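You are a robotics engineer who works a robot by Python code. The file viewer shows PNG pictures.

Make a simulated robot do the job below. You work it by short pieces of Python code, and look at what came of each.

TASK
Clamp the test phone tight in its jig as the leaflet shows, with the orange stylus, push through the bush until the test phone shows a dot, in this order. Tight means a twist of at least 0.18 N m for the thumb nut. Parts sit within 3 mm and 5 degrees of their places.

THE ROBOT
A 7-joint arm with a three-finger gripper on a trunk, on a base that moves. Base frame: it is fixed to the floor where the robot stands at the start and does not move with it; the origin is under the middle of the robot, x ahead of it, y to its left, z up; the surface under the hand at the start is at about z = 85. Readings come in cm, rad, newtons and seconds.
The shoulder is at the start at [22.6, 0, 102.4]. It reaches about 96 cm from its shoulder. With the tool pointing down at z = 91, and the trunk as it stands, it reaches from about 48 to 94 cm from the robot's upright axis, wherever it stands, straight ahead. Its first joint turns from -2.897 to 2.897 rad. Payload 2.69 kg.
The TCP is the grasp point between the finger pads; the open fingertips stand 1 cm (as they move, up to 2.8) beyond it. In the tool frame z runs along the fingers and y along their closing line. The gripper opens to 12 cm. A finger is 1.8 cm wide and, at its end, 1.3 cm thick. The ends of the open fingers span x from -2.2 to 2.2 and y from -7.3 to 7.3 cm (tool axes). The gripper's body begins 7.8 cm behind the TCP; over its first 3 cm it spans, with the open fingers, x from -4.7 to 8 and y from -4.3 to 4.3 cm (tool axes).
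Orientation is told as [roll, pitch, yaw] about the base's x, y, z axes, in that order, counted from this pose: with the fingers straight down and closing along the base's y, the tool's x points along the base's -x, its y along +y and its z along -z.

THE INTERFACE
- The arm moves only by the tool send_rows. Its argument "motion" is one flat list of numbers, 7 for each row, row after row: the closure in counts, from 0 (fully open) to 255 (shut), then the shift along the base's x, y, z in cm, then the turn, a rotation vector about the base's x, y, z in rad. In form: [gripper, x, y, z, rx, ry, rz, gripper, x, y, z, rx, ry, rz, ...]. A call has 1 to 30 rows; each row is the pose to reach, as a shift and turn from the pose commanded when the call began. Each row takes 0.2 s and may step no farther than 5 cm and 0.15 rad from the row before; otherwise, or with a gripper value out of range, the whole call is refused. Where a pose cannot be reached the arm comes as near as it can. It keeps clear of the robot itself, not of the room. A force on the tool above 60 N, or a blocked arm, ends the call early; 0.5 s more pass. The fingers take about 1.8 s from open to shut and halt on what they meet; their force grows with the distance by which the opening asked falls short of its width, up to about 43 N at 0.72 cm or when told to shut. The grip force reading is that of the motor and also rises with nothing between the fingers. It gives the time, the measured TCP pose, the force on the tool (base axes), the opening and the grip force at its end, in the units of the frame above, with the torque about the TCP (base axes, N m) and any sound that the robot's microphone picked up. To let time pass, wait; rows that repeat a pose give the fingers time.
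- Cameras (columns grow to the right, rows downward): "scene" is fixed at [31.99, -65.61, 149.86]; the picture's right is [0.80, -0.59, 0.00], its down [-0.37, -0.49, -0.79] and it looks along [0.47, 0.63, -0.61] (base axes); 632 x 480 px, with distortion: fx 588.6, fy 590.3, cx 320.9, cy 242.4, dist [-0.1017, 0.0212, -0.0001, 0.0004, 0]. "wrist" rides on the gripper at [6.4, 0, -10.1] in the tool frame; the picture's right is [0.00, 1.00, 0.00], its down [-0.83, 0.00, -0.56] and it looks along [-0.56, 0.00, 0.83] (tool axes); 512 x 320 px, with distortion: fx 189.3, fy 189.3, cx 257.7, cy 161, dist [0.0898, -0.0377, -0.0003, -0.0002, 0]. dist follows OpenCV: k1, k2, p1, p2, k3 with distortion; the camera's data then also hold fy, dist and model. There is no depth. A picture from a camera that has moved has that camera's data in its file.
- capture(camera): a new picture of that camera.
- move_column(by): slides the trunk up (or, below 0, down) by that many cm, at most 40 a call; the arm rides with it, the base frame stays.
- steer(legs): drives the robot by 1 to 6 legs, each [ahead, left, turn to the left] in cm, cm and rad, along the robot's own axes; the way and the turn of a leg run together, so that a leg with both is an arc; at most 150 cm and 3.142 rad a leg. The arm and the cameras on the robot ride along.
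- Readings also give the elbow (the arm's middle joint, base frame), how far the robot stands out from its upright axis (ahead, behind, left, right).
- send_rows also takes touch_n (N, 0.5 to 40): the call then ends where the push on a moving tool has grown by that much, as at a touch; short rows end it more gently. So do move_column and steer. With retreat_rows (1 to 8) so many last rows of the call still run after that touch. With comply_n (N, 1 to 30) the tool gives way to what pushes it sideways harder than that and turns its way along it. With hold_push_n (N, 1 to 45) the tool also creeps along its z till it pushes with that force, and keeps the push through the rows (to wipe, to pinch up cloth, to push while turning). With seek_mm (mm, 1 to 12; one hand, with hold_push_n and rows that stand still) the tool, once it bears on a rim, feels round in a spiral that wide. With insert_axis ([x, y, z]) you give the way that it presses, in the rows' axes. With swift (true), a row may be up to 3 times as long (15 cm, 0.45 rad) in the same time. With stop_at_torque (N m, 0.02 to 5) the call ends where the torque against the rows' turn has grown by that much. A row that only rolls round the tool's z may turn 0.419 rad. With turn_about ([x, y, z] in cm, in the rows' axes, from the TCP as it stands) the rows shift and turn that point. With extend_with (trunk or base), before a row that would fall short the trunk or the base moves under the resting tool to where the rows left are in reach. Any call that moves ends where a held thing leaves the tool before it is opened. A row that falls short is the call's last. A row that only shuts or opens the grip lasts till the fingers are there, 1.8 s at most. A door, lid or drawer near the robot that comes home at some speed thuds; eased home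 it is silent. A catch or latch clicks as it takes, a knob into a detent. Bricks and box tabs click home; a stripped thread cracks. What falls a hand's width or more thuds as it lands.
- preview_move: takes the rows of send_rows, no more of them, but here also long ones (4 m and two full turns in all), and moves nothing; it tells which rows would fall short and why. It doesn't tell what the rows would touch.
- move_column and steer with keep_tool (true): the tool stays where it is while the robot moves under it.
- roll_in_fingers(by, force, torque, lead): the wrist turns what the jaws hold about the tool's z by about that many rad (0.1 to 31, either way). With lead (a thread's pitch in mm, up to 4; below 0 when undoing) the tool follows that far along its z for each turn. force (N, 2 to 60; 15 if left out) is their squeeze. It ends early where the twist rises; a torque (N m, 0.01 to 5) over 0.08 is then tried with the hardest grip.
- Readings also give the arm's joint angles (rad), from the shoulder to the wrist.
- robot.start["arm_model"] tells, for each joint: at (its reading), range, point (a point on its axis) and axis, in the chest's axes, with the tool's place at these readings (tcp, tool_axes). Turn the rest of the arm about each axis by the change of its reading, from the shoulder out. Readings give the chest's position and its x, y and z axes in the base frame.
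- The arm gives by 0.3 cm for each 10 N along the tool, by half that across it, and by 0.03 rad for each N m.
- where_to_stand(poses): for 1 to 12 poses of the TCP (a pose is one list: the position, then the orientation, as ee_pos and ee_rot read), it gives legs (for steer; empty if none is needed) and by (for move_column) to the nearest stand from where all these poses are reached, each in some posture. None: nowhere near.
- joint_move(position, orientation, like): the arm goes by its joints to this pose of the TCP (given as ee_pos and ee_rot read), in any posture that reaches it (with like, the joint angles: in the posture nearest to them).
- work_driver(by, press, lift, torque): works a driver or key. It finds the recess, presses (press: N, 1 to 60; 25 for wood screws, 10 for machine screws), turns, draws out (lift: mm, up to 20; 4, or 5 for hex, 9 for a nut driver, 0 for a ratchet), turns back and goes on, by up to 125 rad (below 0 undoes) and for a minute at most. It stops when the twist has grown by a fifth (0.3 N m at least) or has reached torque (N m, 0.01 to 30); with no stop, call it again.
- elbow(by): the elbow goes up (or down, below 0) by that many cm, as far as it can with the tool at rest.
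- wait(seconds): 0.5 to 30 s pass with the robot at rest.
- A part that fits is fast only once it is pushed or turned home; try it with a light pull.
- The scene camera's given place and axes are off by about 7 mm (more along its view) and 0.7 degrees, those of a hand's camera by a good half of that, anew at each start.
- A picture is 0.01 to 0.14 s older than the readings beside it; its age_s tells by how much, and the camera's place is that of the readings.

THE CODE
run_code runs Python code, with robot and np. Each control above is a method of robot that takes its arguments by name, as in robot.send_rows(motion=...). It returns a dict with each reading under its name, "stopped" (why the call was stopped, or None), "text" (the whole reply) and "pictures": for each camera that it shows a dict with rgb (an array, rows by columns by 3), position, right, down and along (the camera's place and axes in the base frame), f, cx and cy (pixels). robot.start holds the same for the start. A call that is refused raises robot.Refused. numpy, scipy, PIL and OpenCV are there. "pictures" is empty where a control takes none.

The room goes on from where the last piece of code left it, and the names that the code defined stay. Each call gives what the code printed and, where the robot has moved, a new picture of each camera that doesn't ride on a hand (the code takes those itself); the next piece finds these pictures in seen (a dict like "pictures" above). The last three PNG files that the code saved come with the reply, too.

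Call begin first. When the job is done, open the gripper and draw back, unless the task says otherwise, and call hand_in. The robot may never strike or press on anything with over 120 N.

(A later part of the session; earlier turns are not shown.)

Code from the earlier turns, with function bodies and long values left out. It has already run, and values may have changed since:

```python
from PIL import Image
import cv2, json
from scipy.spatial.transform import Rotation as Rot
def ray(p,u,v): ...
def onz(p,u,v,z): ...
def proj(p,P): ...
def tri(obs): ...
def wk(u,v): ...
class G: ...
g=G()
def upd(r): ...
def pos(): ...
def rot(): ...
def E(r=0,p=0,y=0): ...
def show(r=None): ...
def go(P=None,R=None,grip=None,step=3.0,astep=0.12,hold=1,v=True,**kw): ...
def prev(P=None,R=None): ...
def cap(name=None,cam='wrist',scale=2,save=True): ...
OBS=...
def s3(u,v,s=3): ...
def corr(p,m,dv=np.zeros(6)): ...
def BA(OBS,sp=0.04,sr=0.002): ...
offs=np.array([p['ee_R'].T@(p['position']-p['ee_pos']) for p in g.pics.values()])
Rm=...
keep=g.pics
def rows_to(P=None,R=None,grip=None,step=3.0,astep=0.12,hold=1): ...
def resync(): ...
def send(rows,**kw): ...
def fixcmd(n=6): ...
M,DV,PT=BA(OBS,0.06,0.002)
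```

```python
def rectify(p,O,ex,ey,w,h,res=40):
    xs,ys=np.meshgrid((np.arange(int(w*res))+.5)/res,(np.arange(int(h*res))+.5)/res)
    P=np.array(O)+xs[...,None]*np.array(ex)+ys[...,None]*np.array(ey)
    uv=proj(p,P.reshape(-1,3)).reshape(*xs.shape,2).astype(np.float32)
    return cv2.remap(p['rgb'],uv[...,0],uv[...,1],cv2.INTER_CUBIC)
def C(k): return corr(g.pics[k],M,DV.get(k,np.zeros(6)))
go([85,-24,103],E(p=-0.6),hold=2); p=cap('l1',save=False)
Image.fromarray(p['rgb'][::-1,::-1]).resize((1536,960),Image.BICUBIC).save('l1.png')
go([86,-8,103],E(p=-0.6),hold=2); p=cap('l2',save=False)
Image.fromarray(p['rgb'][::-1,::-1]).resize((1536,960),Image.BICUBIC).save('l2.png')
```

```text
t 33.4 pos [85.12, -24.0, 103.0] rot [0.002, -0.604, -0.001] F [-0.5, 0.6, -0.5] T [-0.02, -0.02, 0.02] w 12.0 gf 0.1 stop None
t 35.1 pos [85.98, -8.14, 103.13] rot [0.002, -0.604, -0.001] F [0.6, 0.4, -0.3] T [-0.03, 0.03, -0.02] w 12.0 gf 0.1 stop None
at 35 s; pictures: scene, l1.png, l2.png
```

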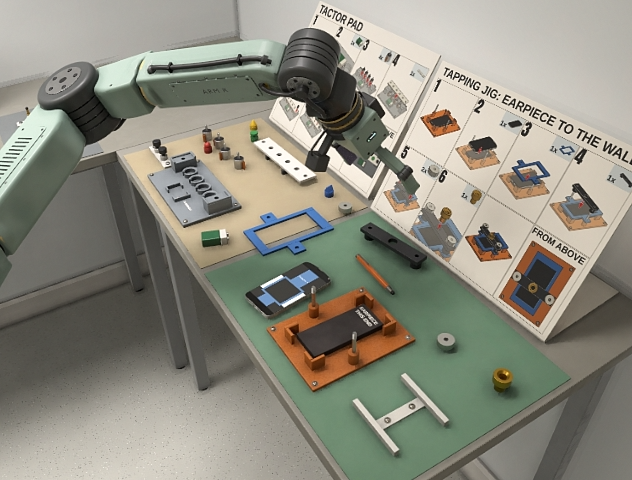

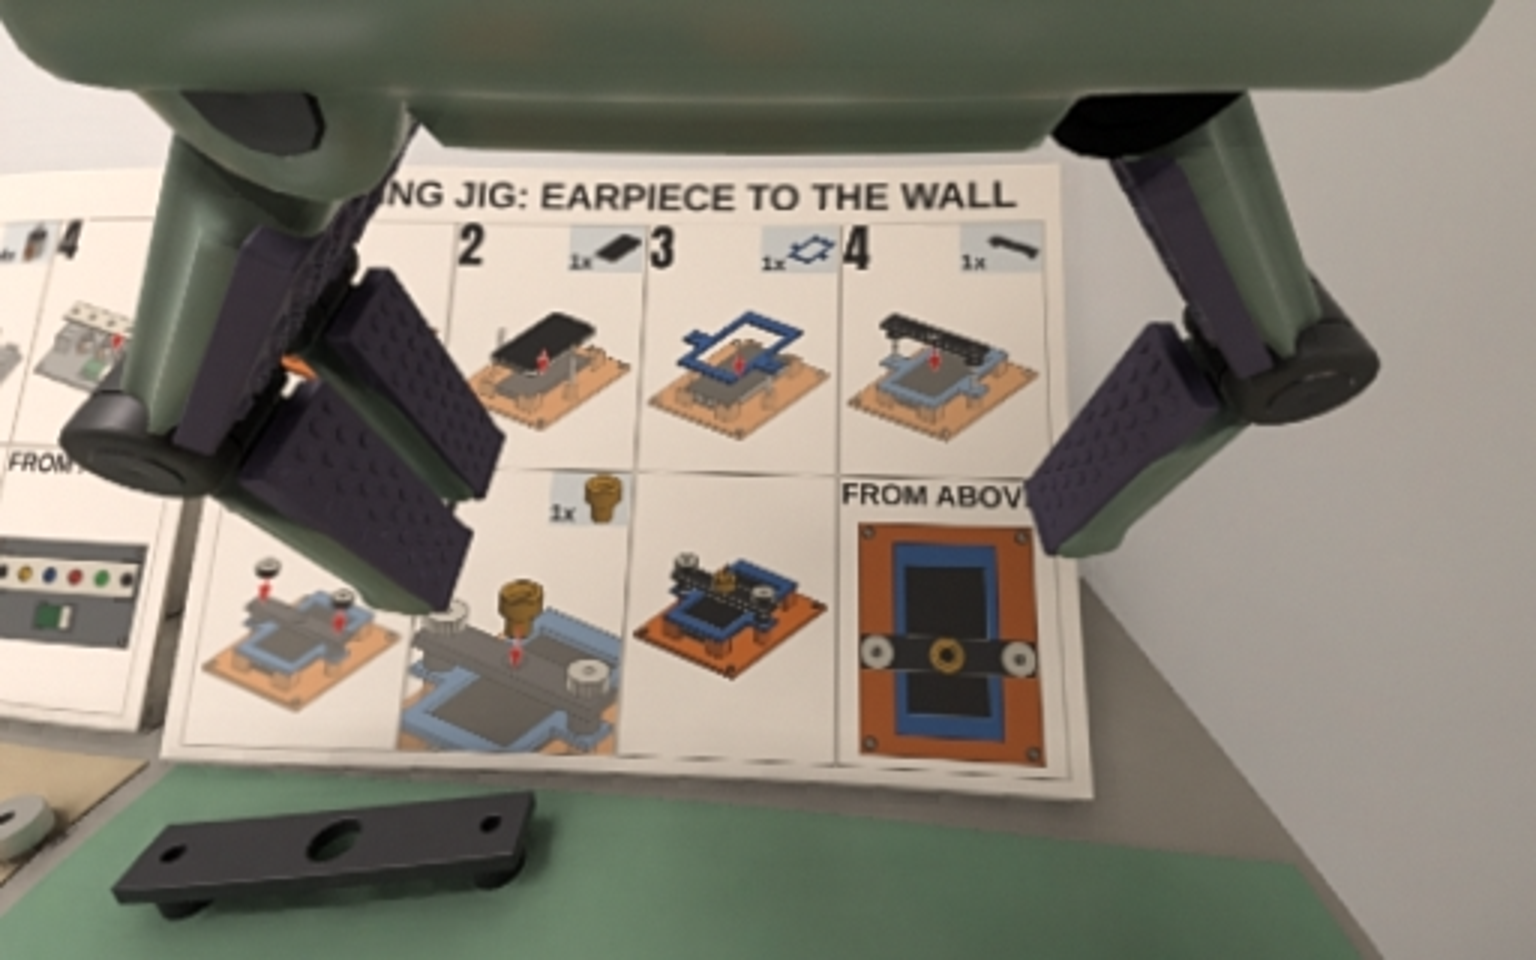

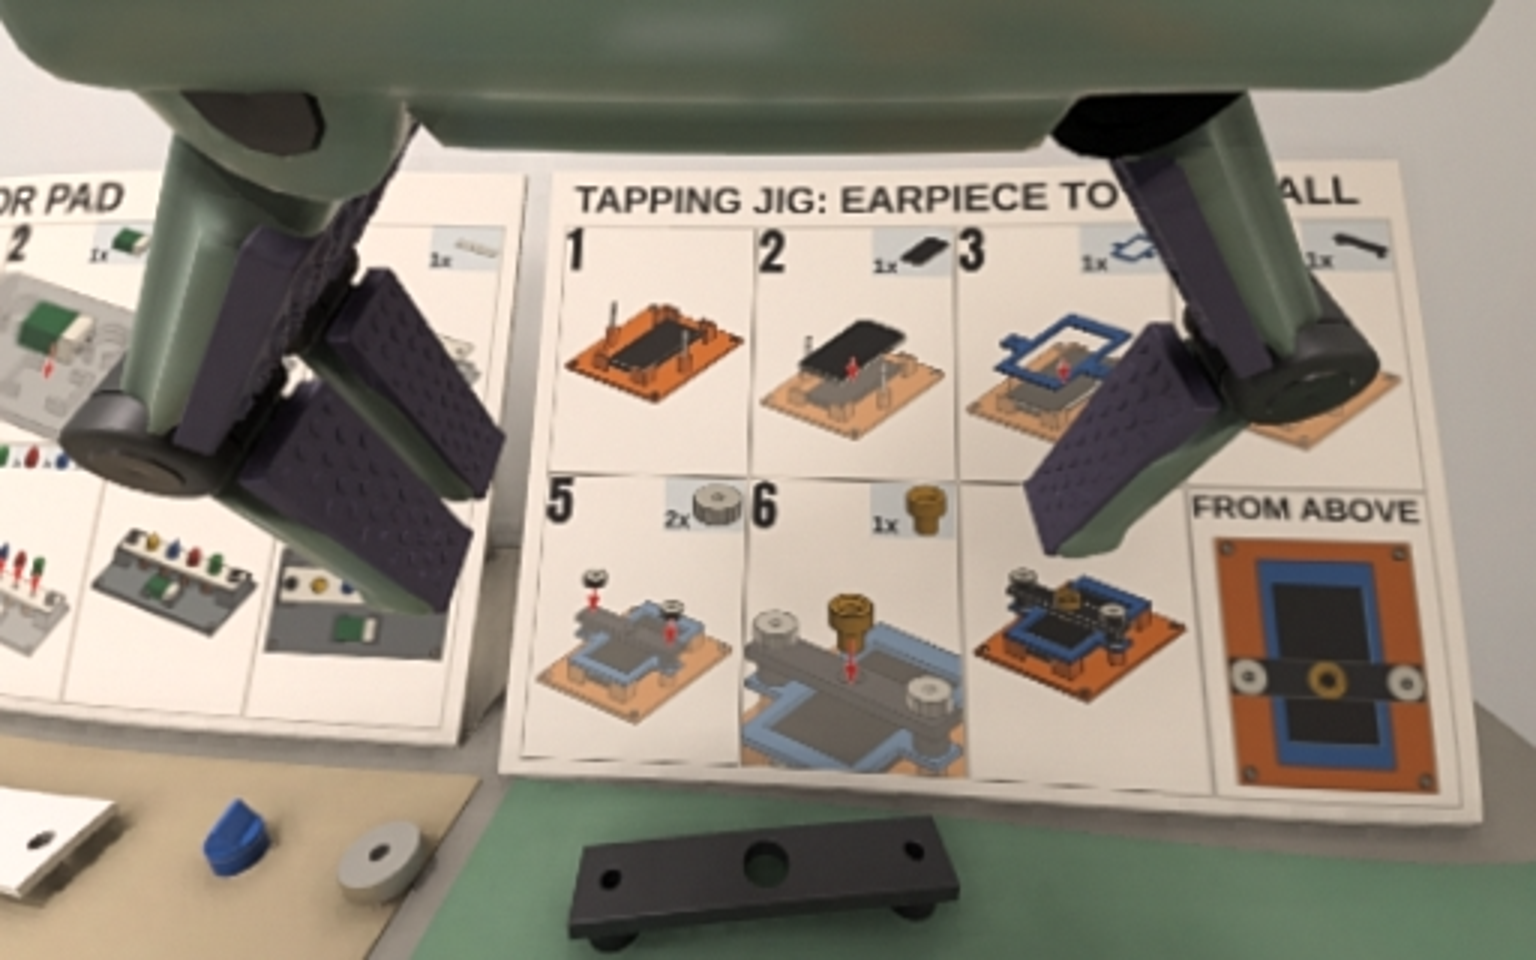

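```python
go([72,-10,101],E(),hold=1)
JC=np.mean([PT[n] for n in ('sFL','sFR','sNL','sNR')],0); d=PT['sFL']+PT['sFR']-PT['sNL']-PT['sNR']; JY=np.arctan2(d[1],d[0]); print(JC,JY)
jx=np.array([np.cos(JY),np.sin(JY),0]); jy=np.array([-np.sin(JY),np.cos(JY),0])
def J(X): return np.array([(X-JC)@jx,(X-JC)@jy,X[2]])
def fromJ(a,b,z): P=JC+a*jx+b*jy; P[2]=z; return P
def T(**kw):
    X,e=tri([(C(k),*s3(*uv)) for k,uv in kw.items()]); return X,e
for n,o in dict(
 studR=dict(a3=(551,201),a5=(603,374),a6=(843,277),a7=(711,568),a8=(616,429),a9=(600,507),a1=(426,332)),
 studL=dict(a3=(998,251),a5=(943,405),a7=(752,312),a8=(897,443),a9=(911,532),a2=(428,169),a1=(699,361)),
 postR=dict(a3=(590,184),a5=(626,332),a6=(830,247),a7=(720,511),a9=(625,466)),
 postL=dict(a3=(957,222),a5=(917,359),a7=(756,279),a9=(889,490),a2=(497,154)),
 padNR=dict(a5=(714,193),a9=(705,353),a6=(936,319),a7=(626,441),a8=(694,246),a1=(526,198)),
 padNL=dict(a5=(863,209),a9=(832,364),a6=(919,438),a7=(631,324),a10=(607,239)),
 padFR=dict(a5=(703,491),a9=(693,614),a6=(639,312),a7=(882,476),a3=(692,409),a4=(681,168)),
 padFL=dict(a5=(817,499),a9=(805,620),a6=(650,432),a7=(915,374),a3=(828,419),a4=(825,183)),
 brNR=dict(a5=(666,146),a9=(664,319),a6=(986,297),a10=(372,190),a8=(645,222)),
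 brNL=dict(a5=(920,174),a9=(878,339),a7=(587,291),a10=(652,204),a8=(894,238)),
 brFR=dict(a3=(651,447),a4=(639,208),a6=(594,285),a5=(669,520)),
 brFL=dict(a3=(862,463),a4=(858,231),a7=(963,353),a5=(845,534)),
 phcam=dict(a2=(709,375),a3=(1045,404),a4=(1058,170),a5=(999,486),a7=(961,130),a9=(980,608),a10=(778,461),a1=(804,441)),
 scrFR=dict(a2=(705,205),a3=(1097,256),a5=(1037,376),a7=(804,108),a1=(810,347)),
 scrNR=dict(a2=(684,17),a3=(1140,98),a5=(1064,269),a7=(675,103),a1=(811,262)),
 scrFL=dict(a2=(848,199),a3=(1235,249),a1=(897,345),a10=(856,343)),
 scrNL=dict(a2=(856,9),a3=(1296,88),a5=(1186,260),a1=(904,257),a10=(860,258)),
 ).items():
    X,e=T(**o); PT[n]=X; print(n,X,J(X),e)
```

```text
t 36.6 pos [71.97, -10.21, 100.9] rot [-0.002, -0.008, 0.0] F [-0.1, 0.0, -0.2] T [-0.03, 0.0, 0.02] w 12.0 gf 0.1 stop None
[ 69.72  -18.72   85.974] -0.09258531764114915
studR [ 67.888 -23.904  91.554] [-1.344 -5.332 91.554] [0.013, 0.033, 0.045, 0.036, 0.016, 0.059, 0.096]
studL [ 68.938 -13.212  91.466] [-1.287  5.412 91.466] [0.087, 0.014, 0.033, 0.13, 0.035, 0.074, 0.101]
postR [ 67.957 -24.003  87.579] [-1.267 -5.424 87.579] [0.077, 0.023, 0.035, 0.052, 0.022]
postL [ 68.968 -13.245  87.529] [-1.255  5.382 87.529] [0.038, 0.028, 0.033, 0.038, 0.016]
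padNR [ 63.611 -20.715  86.851] [-5.898 -2.551 86.851] [0.094, 0.078, 0.178, 0.152, 0.105, 0.14]
padNL [ 63.997 -15.631  86.828] [-5.984  2.546 86.828] [0.041, 0.102, 0.173, 0.172, 0.01]
padFR [ 75.436 -21.802  86.902] [ 5.977 -2.54  86.902] [0.034, 0.082, 0.121, 0.015, 0.019, 0.018]
padFL [ 75.841 -16.629  86.947] [ 5.902  2.648 86.947] [0.019, 0.093, 0.034, 0.041, 0.015, 0.076]
brNR [ 62.189 -21.933  87.676] [-7.201 -3.896 87.676] [0.051, 0.062, 0.072, 0.005, 0.07]
brNL [ 62.88  -14.146  87.601] [-7.233  3.921 87.601] [0.061, 0.055, 0.072, 0.019, 0.074]
brFR [ 76.546 -23.263  87.806] [ 7.217 -3.893 87.806] [0.065, 0.044, 0.067, 0.094]
brFL [ 77.266 -15.364  87.738] [ 7.204  4.039 87.738] [0.073, 0.117, 0.012, 0.056]
phcam [75.606 -8.256 86.188] [ 4.894 10.963 86.188] [0.013, 0.036, 0.013, 0.031, 0.038, 0.018, 0.052, 0.037]
scrFR [70.216 -8.06  86.188] [-0.491 10.66  86.188] [0.037, 0.028, 0.091, 0.038, 0.108]
scrNR [66.038 -8.284 86.314] [-4.631 10.051 86.314] [0.031, 0.092, 0.08, 0.031, 0.028]
scrFL [70.067 -3.714 86.044] [-1.041 14.973 86.044] [0.021, 0.055, 0.033, 0.076]
scrNL [65.867 -3.958 86.102] [-5.201 14.342 86.102] [0.057, 0.071, 0.026, 0.029, 0.081]
at 37 s; pictures: scene
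```

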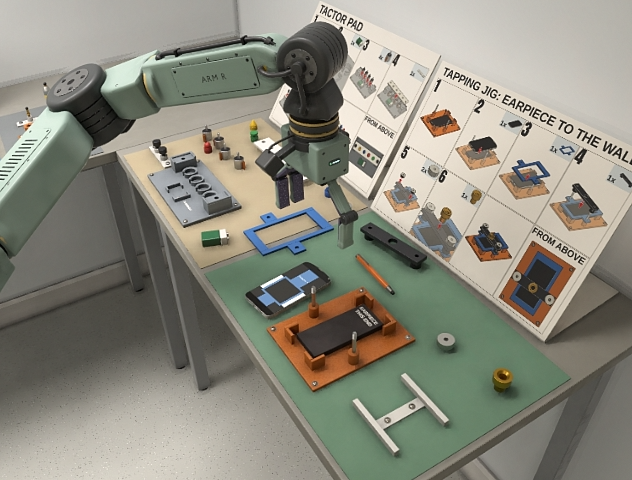

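```python
from PIL import ImageDraw
def ortho(p,cx,cy,z,w,h,yaw=0,res=50,grid=1.0,name=None,marks=()):
    # up = +x(local), right = -y(local)
    ux=np.array([np.cos(yaw),np.sin(yaw),0]); uy=np.array([-np.sin(yaw),np.cos(yaw),0])
    O=np.array([cx,cy,z])+ux*h/2+uy*w/2
    a=rectify(p,O,-uy,-ux,w,h,res); im=Image.fromarray(a); d=ImageDraw.Draw(im,'RGBA')
    if grid:
        for k in np.arange(-int(w/2/grid),int(w/2/grid)+1):
            x=(w/2-k*grid)*res; d.line([(x,0),(x,h*res)],fill=(255,255,0,120 if k==0 else 50)); d.text((x+2,2),f'{k*grid:g}',fill=(255,255,0,255))
        for k in np.arange(-int(h/2/grid),int(h/2/grid)+1):
            y=(h/2-k*grid)*res; d.line([(0,y),(w*res,y)],fill=(255,255,0,120 if k==0 else 50)); d.text((2,y+2),f'{k*grid:g}',fill=(255,255,0,255))
    for (a_,b_,r_) in marks:
        x=(w/2-b_)*res;y=(h/2-a_)*res; d.ellipse([x-r_*res,y-r_*res,x+r_*res,y+r_*res],outline=(255,0,0,255))
    if name: im.save(name)
    return im
def hcat(ims,name):
    W=sum(i.width for i in ims);H=max(i.height for i in ims);o=Image.new('RGB',(W,H));x=0
    for i in ims: o.paste(i,(x,0)); x+=i.width
    o.save(name)
go([68,-6,96],E(y=0.045),hold=2); cap('p1',scale=3)
hcat([ortho(C(k),69.2,-6.1,86.15,9,16,0.045,res=55) for k in ('p1','a1','a9')],'o1.png')
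hcat([ortho(C(k),JC[0],JC[1],87.7,10,16,JY,res=55) for k in ('a5','a6','a9')],'o2.png')
```

```text
t 37.7 pos [67.97, -6.23, 95.96] rot [0.001, -0.009, 0.046] F [0.1, -0.4, -0.1] T [0.01, -0.01, -0.02] w 12.0 gf 0.1 stop None
at 38 s; pictures: scene, p1.png, o1.png, o2.png
```

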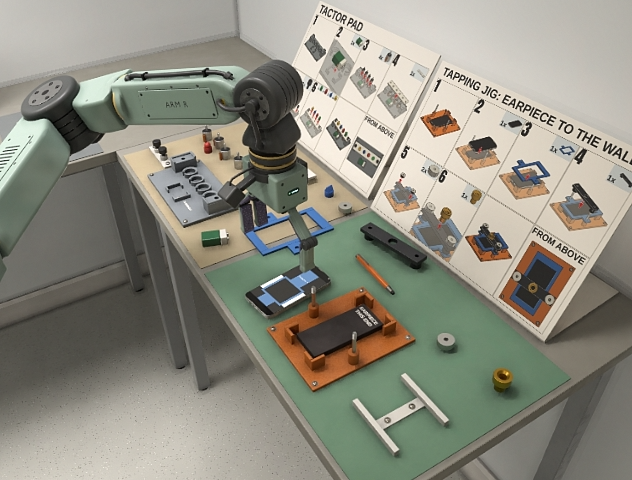

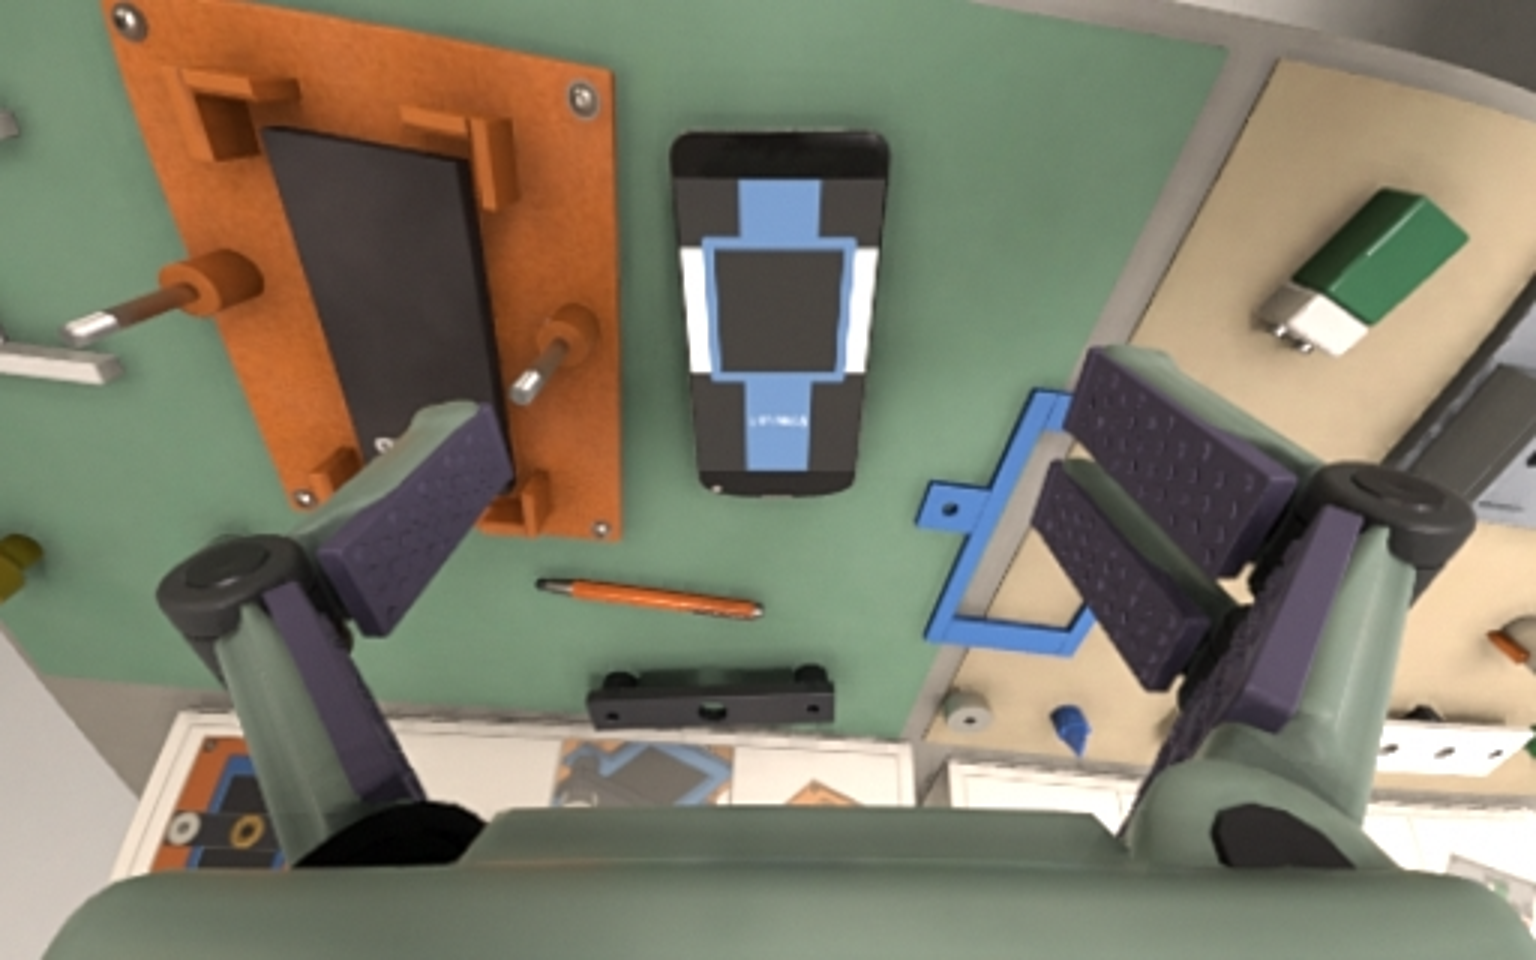

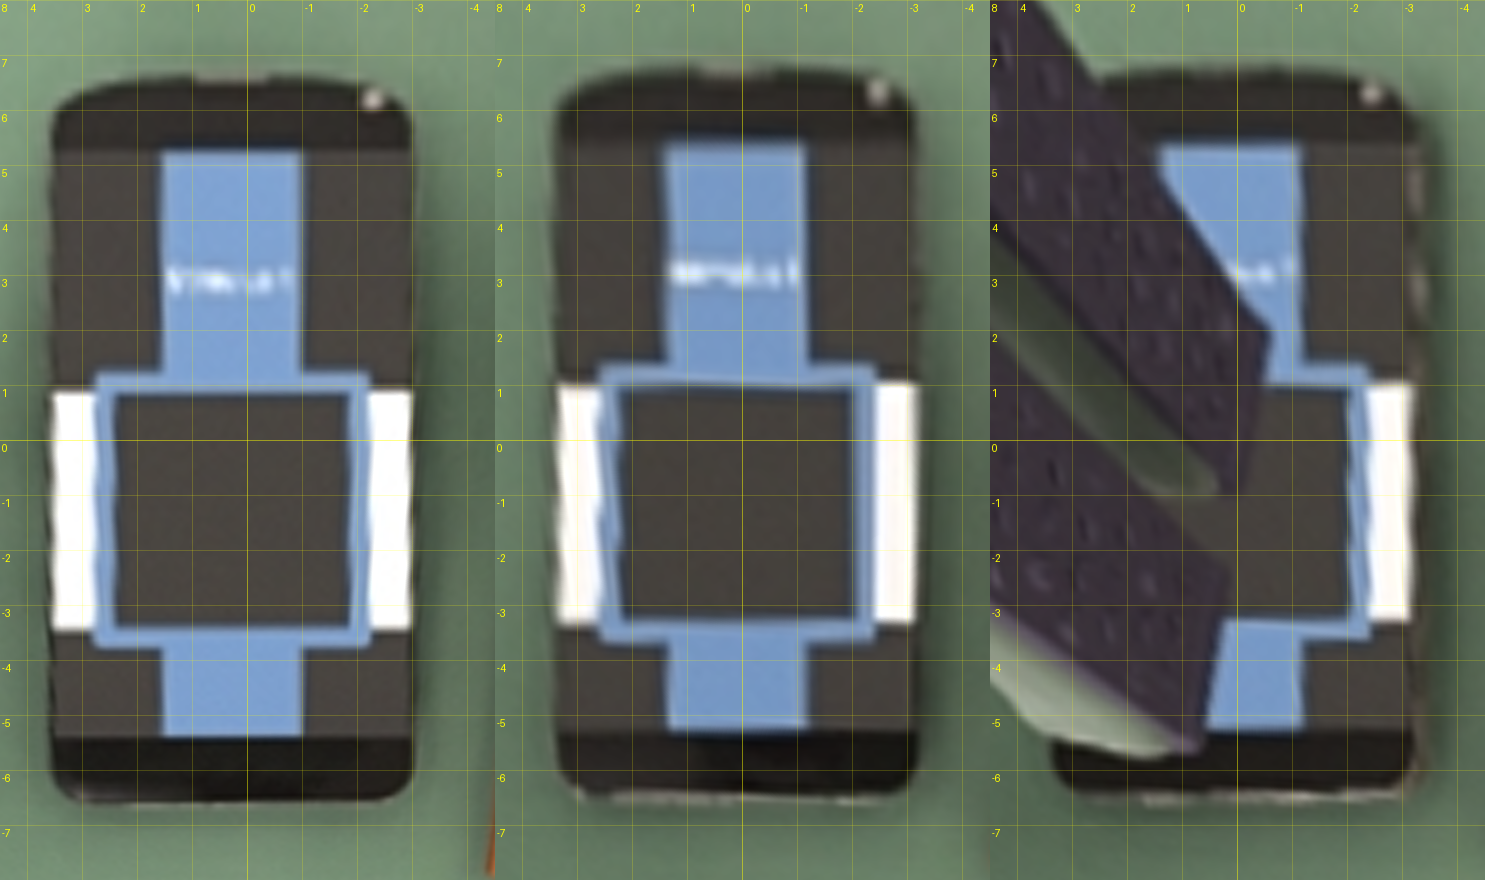

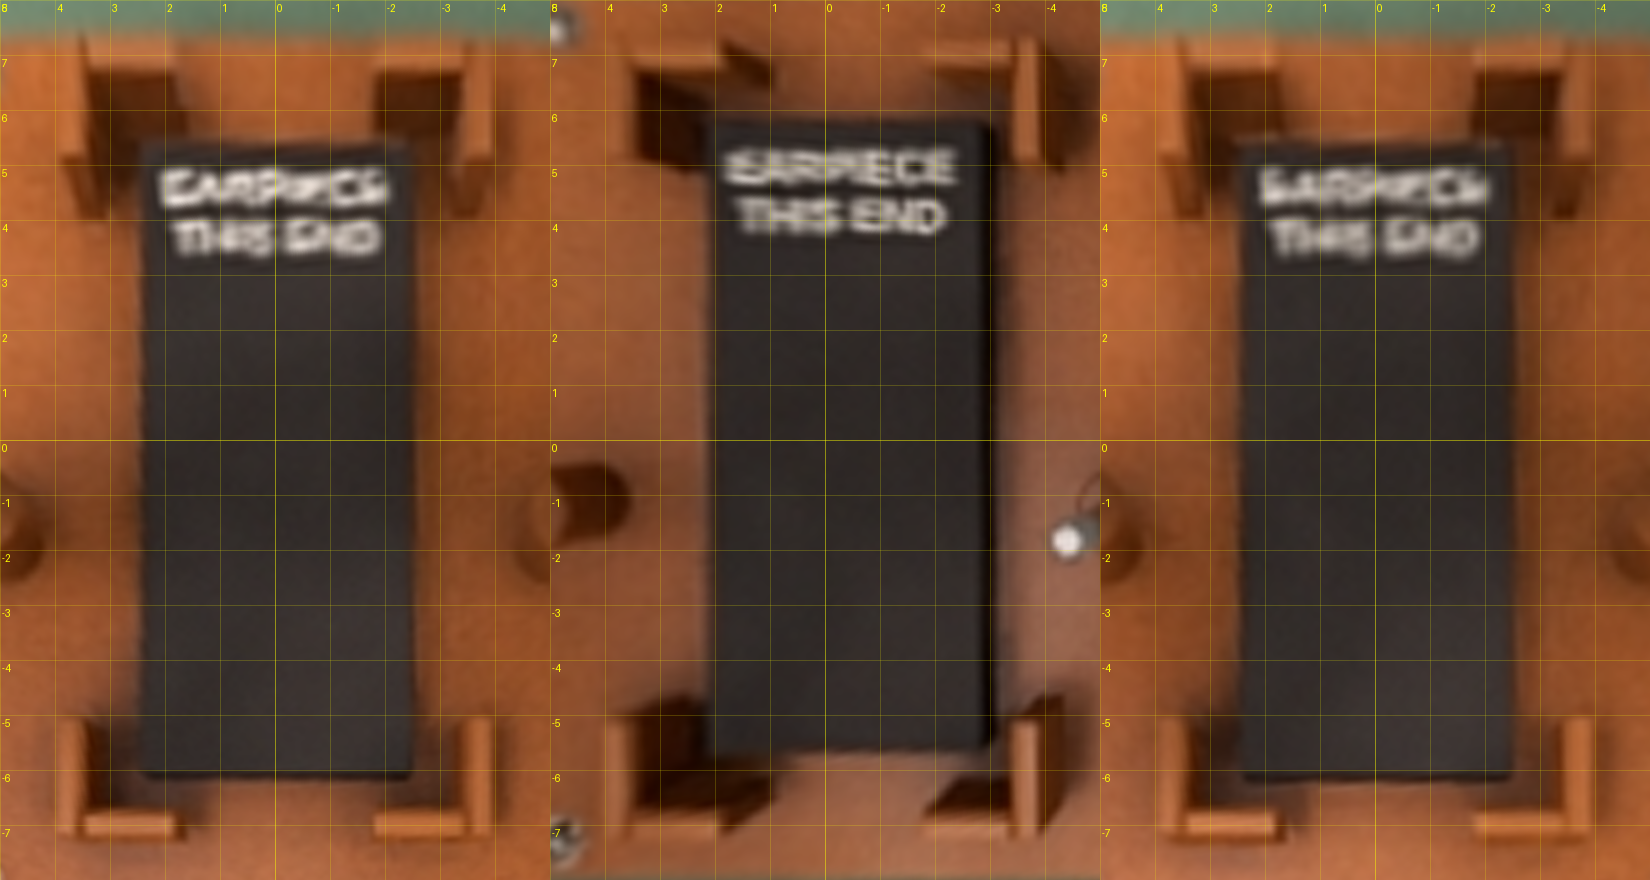

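```python
go([80,-20,99],E(),hold=0)
prev([86,-23,87],E())
go([86,-23,94],E(),hold=1)
def grip(c,n=1):
    r=send([[c,0,0,0,0,0,0]]*n); return r
ims=[]
for c in (60,90,120,160,200,230,255):
    r=grip(c,2); print(c,r['width'],r['grip_force'],r['ee_pos'])
    p=cap(f'g{c}',save=False); s=cap(f'sg{c}',cam='scene',save=False)
    if c in (90,160,200,255): ims.append((p,s))
hcat([Image.fromarray(p['rgb']).crop((56,60,456,300)) for p,s in ims],'g.png')
hcat([Image.fromarray(s['rgb']).crop((380,180,490,310)).resize((440,520),Image.BICUBIC) for p,s in ims],'gs.png')
```

```text
t 39.6 pos [80.13, -20.2, 99.04] rot [0.002, 0.001, 0.004] F [-0.6, -0.7, -0.1] T [-0.01, -0.01, -0.02] w 12.0 gf 0.1 stop None
every row is in reach
t 40.8 pos [86.02, -23.07, 94.01] rot [0.0, -0.001, 0.004] F [-0.3, -0.3, 0.0] T [0.04, -0.04, -0.03] w 12.0 gf 0.0 stop None
60 9.2 0.0 [86.03, -23.11, 93.98]
90 7.78 0.2 [86.03, -23.11, 93.98]
120 6.4 0.1 [86.03, -23.11, 93.98]
160 4.51 0.1 [86.03, -23.11, 93.99]
200 2.6 0.0 [86.03, -23.11, 93.99]
230 1.14 0.0 [86.03, -23.11, 93.98]
255 0.01 27.4 [86.03, -23.11, 93.98]
at 47 s; pictures: scene, g.png, gs.png
```

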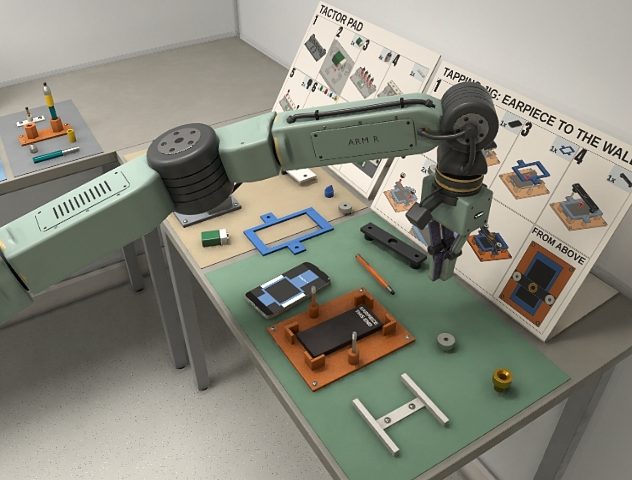

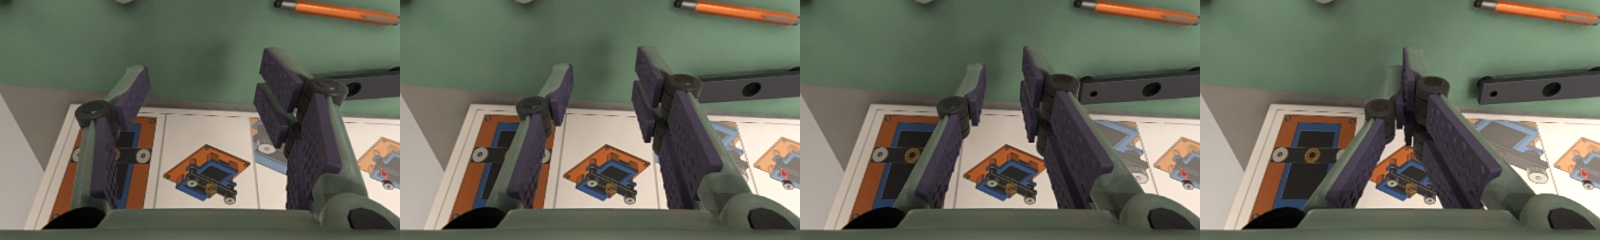

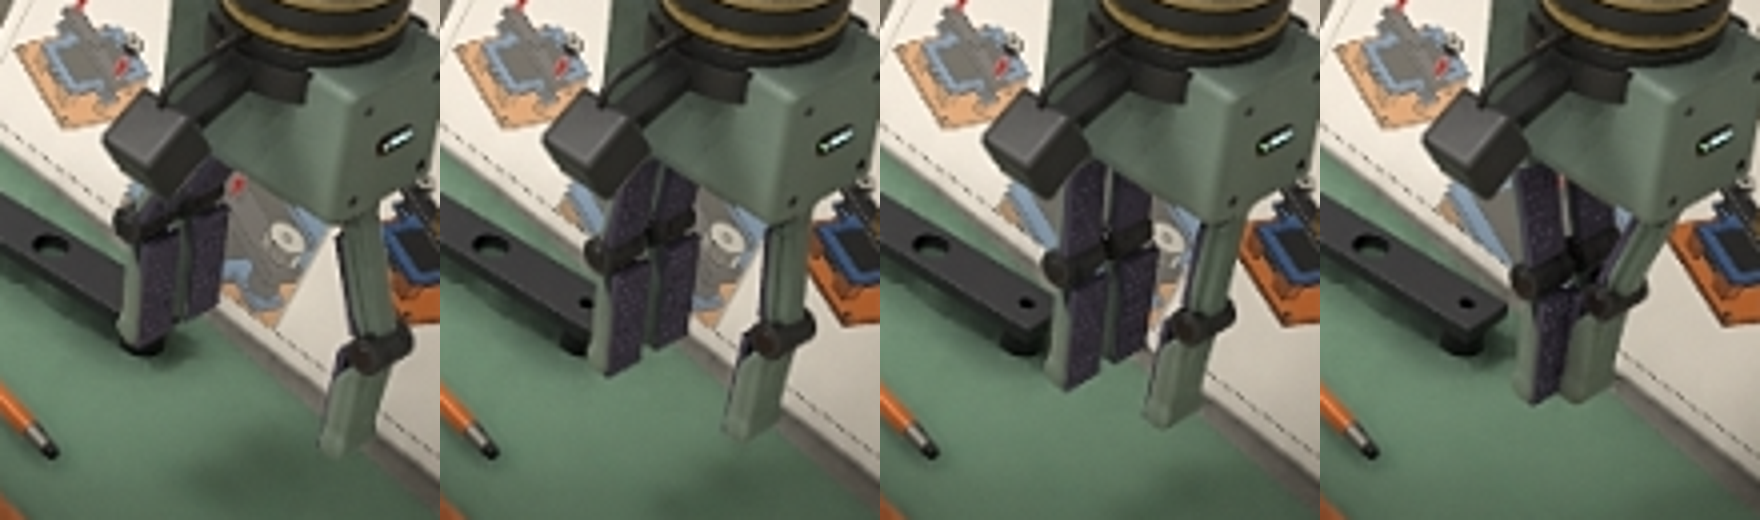

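```python
def cnt(w): return float(np.clip(255*(1-w/12),0,255))
def touch(dz,n=2.0,step=0.1,dirv=(0,0,-1),**kw):
    k=int(min(30,np.ceil(dz/step))); dv=np.array(dirv,float)
    rows=[[g.grip,*(dv*dz*(i+1)/k),0,0,0] for i in range(k)]
    r=send(rows,touch_n=n,**kw); show(r); return r
for w in (0.8,2.4,6.6,8.5):
    grip(cnt(w),2)
    go([86,-23,89.0],E(),v=False)
    r=touch(2.4,2.5,0.08); 
    if w==0.8: print(r['text'])
    r=upd(robot.wait(seconds=0.5)); print(w,r['ee_pos'],r['contact_force'],r['width'])
    go([86,-23,89.5],E(),v=False)
```

```text
t 53.0 pos [85.99, -22.95, 87.78] rot [0.0, -0.001, 0.004] F [-0.1, -0.2, 0.9] T [-0.01, 0.01, 0.0] w 0.81 gf 0.0 stop stopped in row 17: the force on the tool changed by as much as was asked; the commanded pose now lies on the row's line, as far along as the tool got
t: 53.0
ee_pos: [85.99, -22.95, 87.78]
ee_rot: [0.0, -0.001, 0.004]
contact_force: [-0.1, -0.2, 0.9]
torque: [-0.01, 0.01, 0.0]
width: 0.81
grip_force: 0.0
joint angles: [-0.101, 1.693, 1.524, 0.892, -1.637, -1.682, -0.799]
elbow: [58.46, -0.24, 107.36]
joints allow a turn about the tool's z of: [3.665, -2.094]
trunk travel left (down, up): [-60.3, 1.0]
robot x, y, heading: [0.19, 0.02, 0.005]
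stands out: [91.1, 30.6, 30.6, 30.6]
chest position: [12.66, -0.13, 102.58]
chest axes: [[1.0, 0.0, 0.0], [0.0, 1.0, 0.0], [0.0, 0.0, 1.0]]
stopped in row 17: the force on the tool changed by as much as was asked; the commanded pose now lies on the row's line, as far along as the tool got
0.8 [86.0, -22.95, 87.78] [-0.9, -0.7, 0.0] 0.81
t 59.6 pos [85.94, -23.12, 88.06] rot [0.001, -0.003, -0.008] F [0.3, 0.5, 0.1] T [0.03, 0.0, 0.01] w 2.41 gf 0.1 stop stopped in row 17: the force on the tool changed by as much as was asked; the commanded pose now lies on the row's line, as far along as the tool got
2.4 [85.95, -23.11, 88.06] [0.4, -0.7, -0.3] 2.41
t 66.5 pos [85.96, -23.09, 87.81] rot [-0.001, 0.0, 0.005] F [0.5, -0.6, 1.9] T [0.04, 0.02, 0.02] w 6.6 gf 0.4 stop stopped in row 18: the force on the tool changed by as much as was asked; the commanded pose now lies on the row's line, as far along as the tool got
6.6 [86.08, -22.9, 87.79] [-0.6, -1.1, -0.3] 6.6
t 74.2 pos [86.09, -22.83, 87.45] rot [-0.001, -0.001, 0.005] F [0.2, -1.0, -0.3] T [0.06, 0.02, 0.04] w 8.48 gf 0.0 stop stopped in row 22: the force on the tool changed by as much as was asked; the commanded pose now lies on the row's line, as far along as the tool got
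8.5 [86.09, -22.83, 87.45] [-0.4, -0.1, 0.5] 8.48
at 76 s; pictures: scene
```

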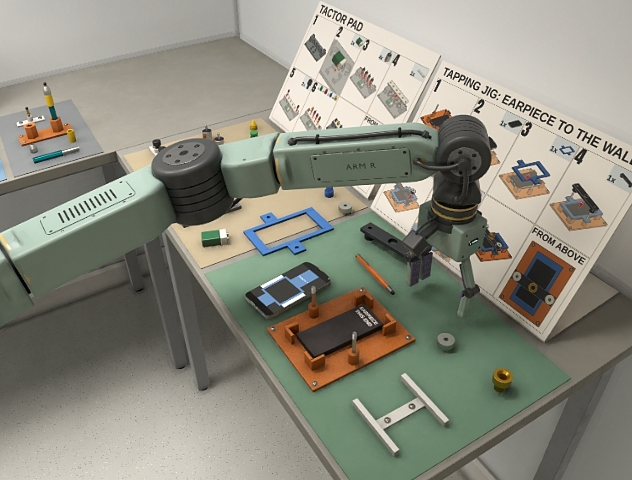

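```python
def ext(w): return 2.8-5.7+np.sqrt(5.7**2-(w/2-1.85)**2)
ZT=85.2
def send(rows,**kw):
    r=robot.send_rows(motion=[float(x) for row in rows for x in row],**kw); g.grip=rows[-1][0]; upd(r)
    if any(k in kw for k in ('hold_push_n','comply_n','turn_about')): resync(); g.err=[]
    elif r['stopped']:
        d=np.array(rows[-1][1:4],float); rv=np.array(rows[-1][4:7],float)
        if "row's line" in r['stopped'] and np.linalg.norm(d)>1e-6 and np.linalg.norm(rv)<0.02:
            s=(pos()-g.cP)@d/(d@d); g.cP=g.cP+s*d; g.cR=Rot.from_rotvec(rv*s)*g.cR
        else: resync()
        g.err=[]
    else:
        g.cP=g.cP+np.array(rows[-1][1:4]); g.cR=Rot.from_rotvec(rows[-1][4:7])*g.cR
        g.err.append(np.r_[pos()-g.cP,(rot()*g.cR.inv()).as_rotvec()])
    return r
g.err=[]
go([84,-21,97],E(),grip=0,hold=1)
go([72,-6,97],E(y=0),hold=1)
go([71,-6,97],E(y=-1.0),hold=1,v=False)
go([71,3,96],E(y=-1.5),hold=2); p=cap('p2',scale=3)
go([71,-2,97],E(y=0),hold=1)
go([71,-7,97],E(y=1.0),hold=1,v=False)
go([71,-11,97],E(y=1.5),hold=2); p=cap('p3',scale=3)
print(np.array(g.err))
```

```text
t 76.7 pos [84.32, -20.97, 97.07] rot [0.001, 0.003, -0.005] F [-0.5, 0.0, -0.1] T [0.01, 0.02, -0.01] w 12.02 gf 0.2 stop None
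t 78.6 pos [71.88, -5.88, 97.24] rot [0.001, 0.003, -0.005] F [-0.8, 0.1, -0.3] T [-0.04, 0.05, 0.02] w 12.02 gf 0.1 stop None
t 82.1 pos [71.13, 3.15, 96.05] rot [0.008, 0.003, -1.509] F [0.3, 0.1, 0.3] T [0.02, -0.02, 0.0] w 12.02 gf 0.1 stop None
t 85.2 pos [71.02, -2.08, 97.15] rot [0.001, -0.003, -0.005] F [0.5, -0.5, 0.7] T [0.01, 0.03, 0.0] w 12.02 gf 0.0 stop None
t 89.2 pos [71.05, -11.11, 96.97] rot [0.002, -0.003, 1.494] F [0.2, -0.1, 0.3] T [0.01, -0.01, 0.0] w 12.02 gf 0.1 stop None
[[ 0.32   0.03   0.07   0.001  0.003 -0.005]
 [-0.12   0.12   0.24   0.001  0.003 -0.005]
 [-0.02  -0.13   0.     0.003 -0.001 -0.005]
 [ 0.13   0.15   0.05   0.004 -0.008 -0.009]
 [ 0.02  -0.08   0.15   0.001 -0.003 -0.005]
 [-0.03  -0.05  -0.11   0.003  0.001 -0.008]
 [ 0.05  -0.11  -0.03   0.003  0.002 -0.006]]
at 89 s; pictures: scene, p2.png, p3.png
```

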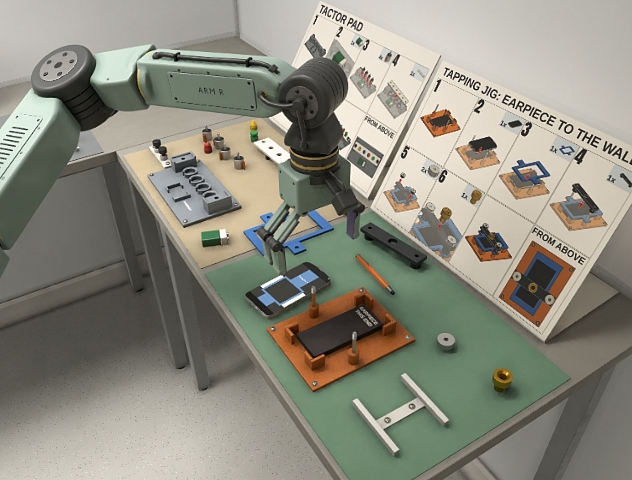

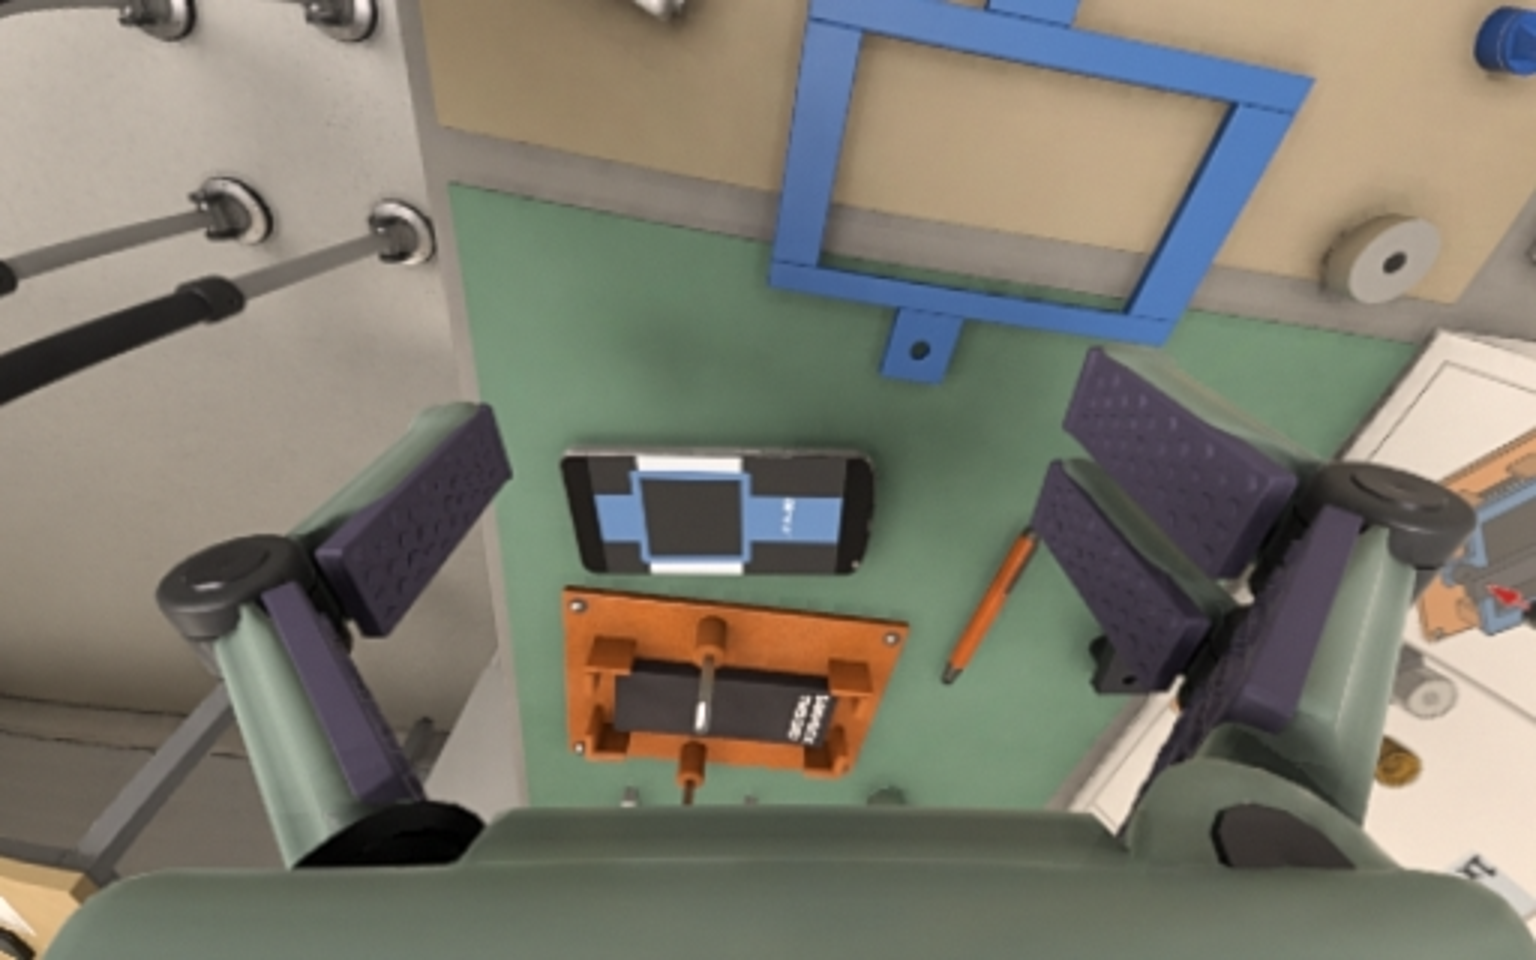

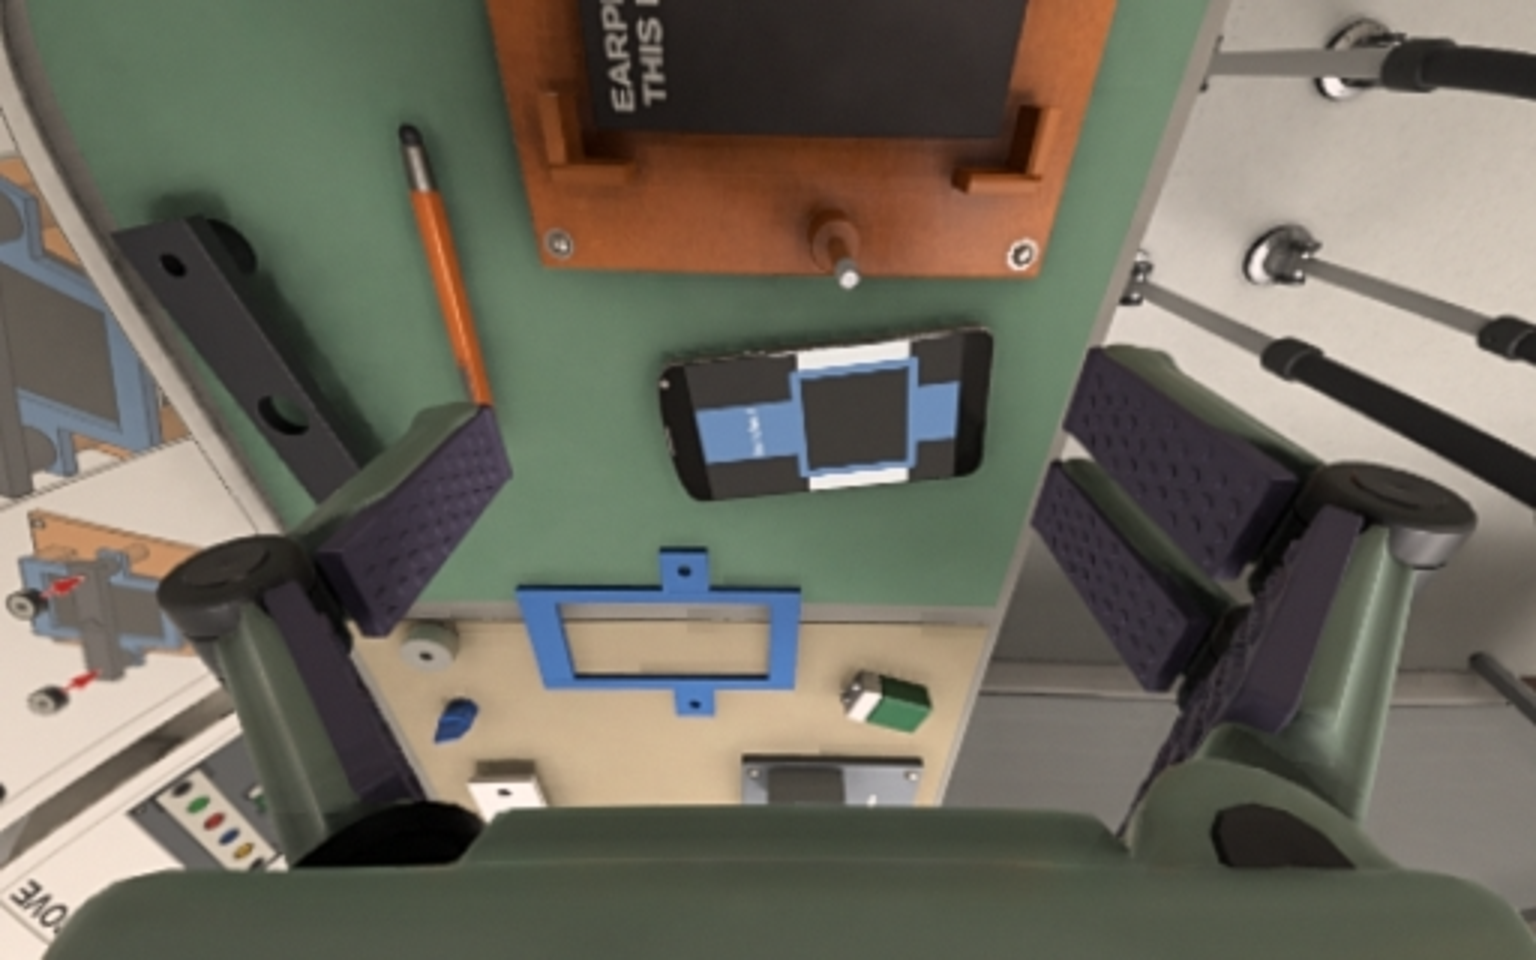

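```python
fixcmd(7)
hcat([ortho(C(k),69.28,-5.95,86.15,9,16,0.045,res=55) for k in ('p2','p3','a7')],'o1.png')
PHY=0.045; PHC=np.array([69.28,-5.95,0]); 
gp=PHC+2.2*np.array([np.cos(PHY),np.sin(PHY),0])
go([gp[0],gp[1],97],E(y=PHY),hold=1)
grip(cnt(8.2),2)
go([gp[0],gp[1],90.5],E(y=PHY),hold=2,step=2); p=cap('p4',scale=3)
```

```text
cmd shifted [ 0.05  -0.01   0.053  0.002 -0.    -0.006]
t 92.2 pos [71.54, -5.79, 96.82] rot [0.003, 0.004, 0.044] F [-0.3, 0.9, 0.4] T [-0.01, 0.02, 0.03] w 12.02 gf 0.0 stop None
t 94.8 pos [71.41, -6.07, 90.63] rot [0.001, 0.007, 0.046] F [0.7, 0.2, 0.5] T [0.0, 0.0, 0.02] w 8.19 gf 0.1 stop None
at 95 s; pictures: scene, o1.png, p4.png
```

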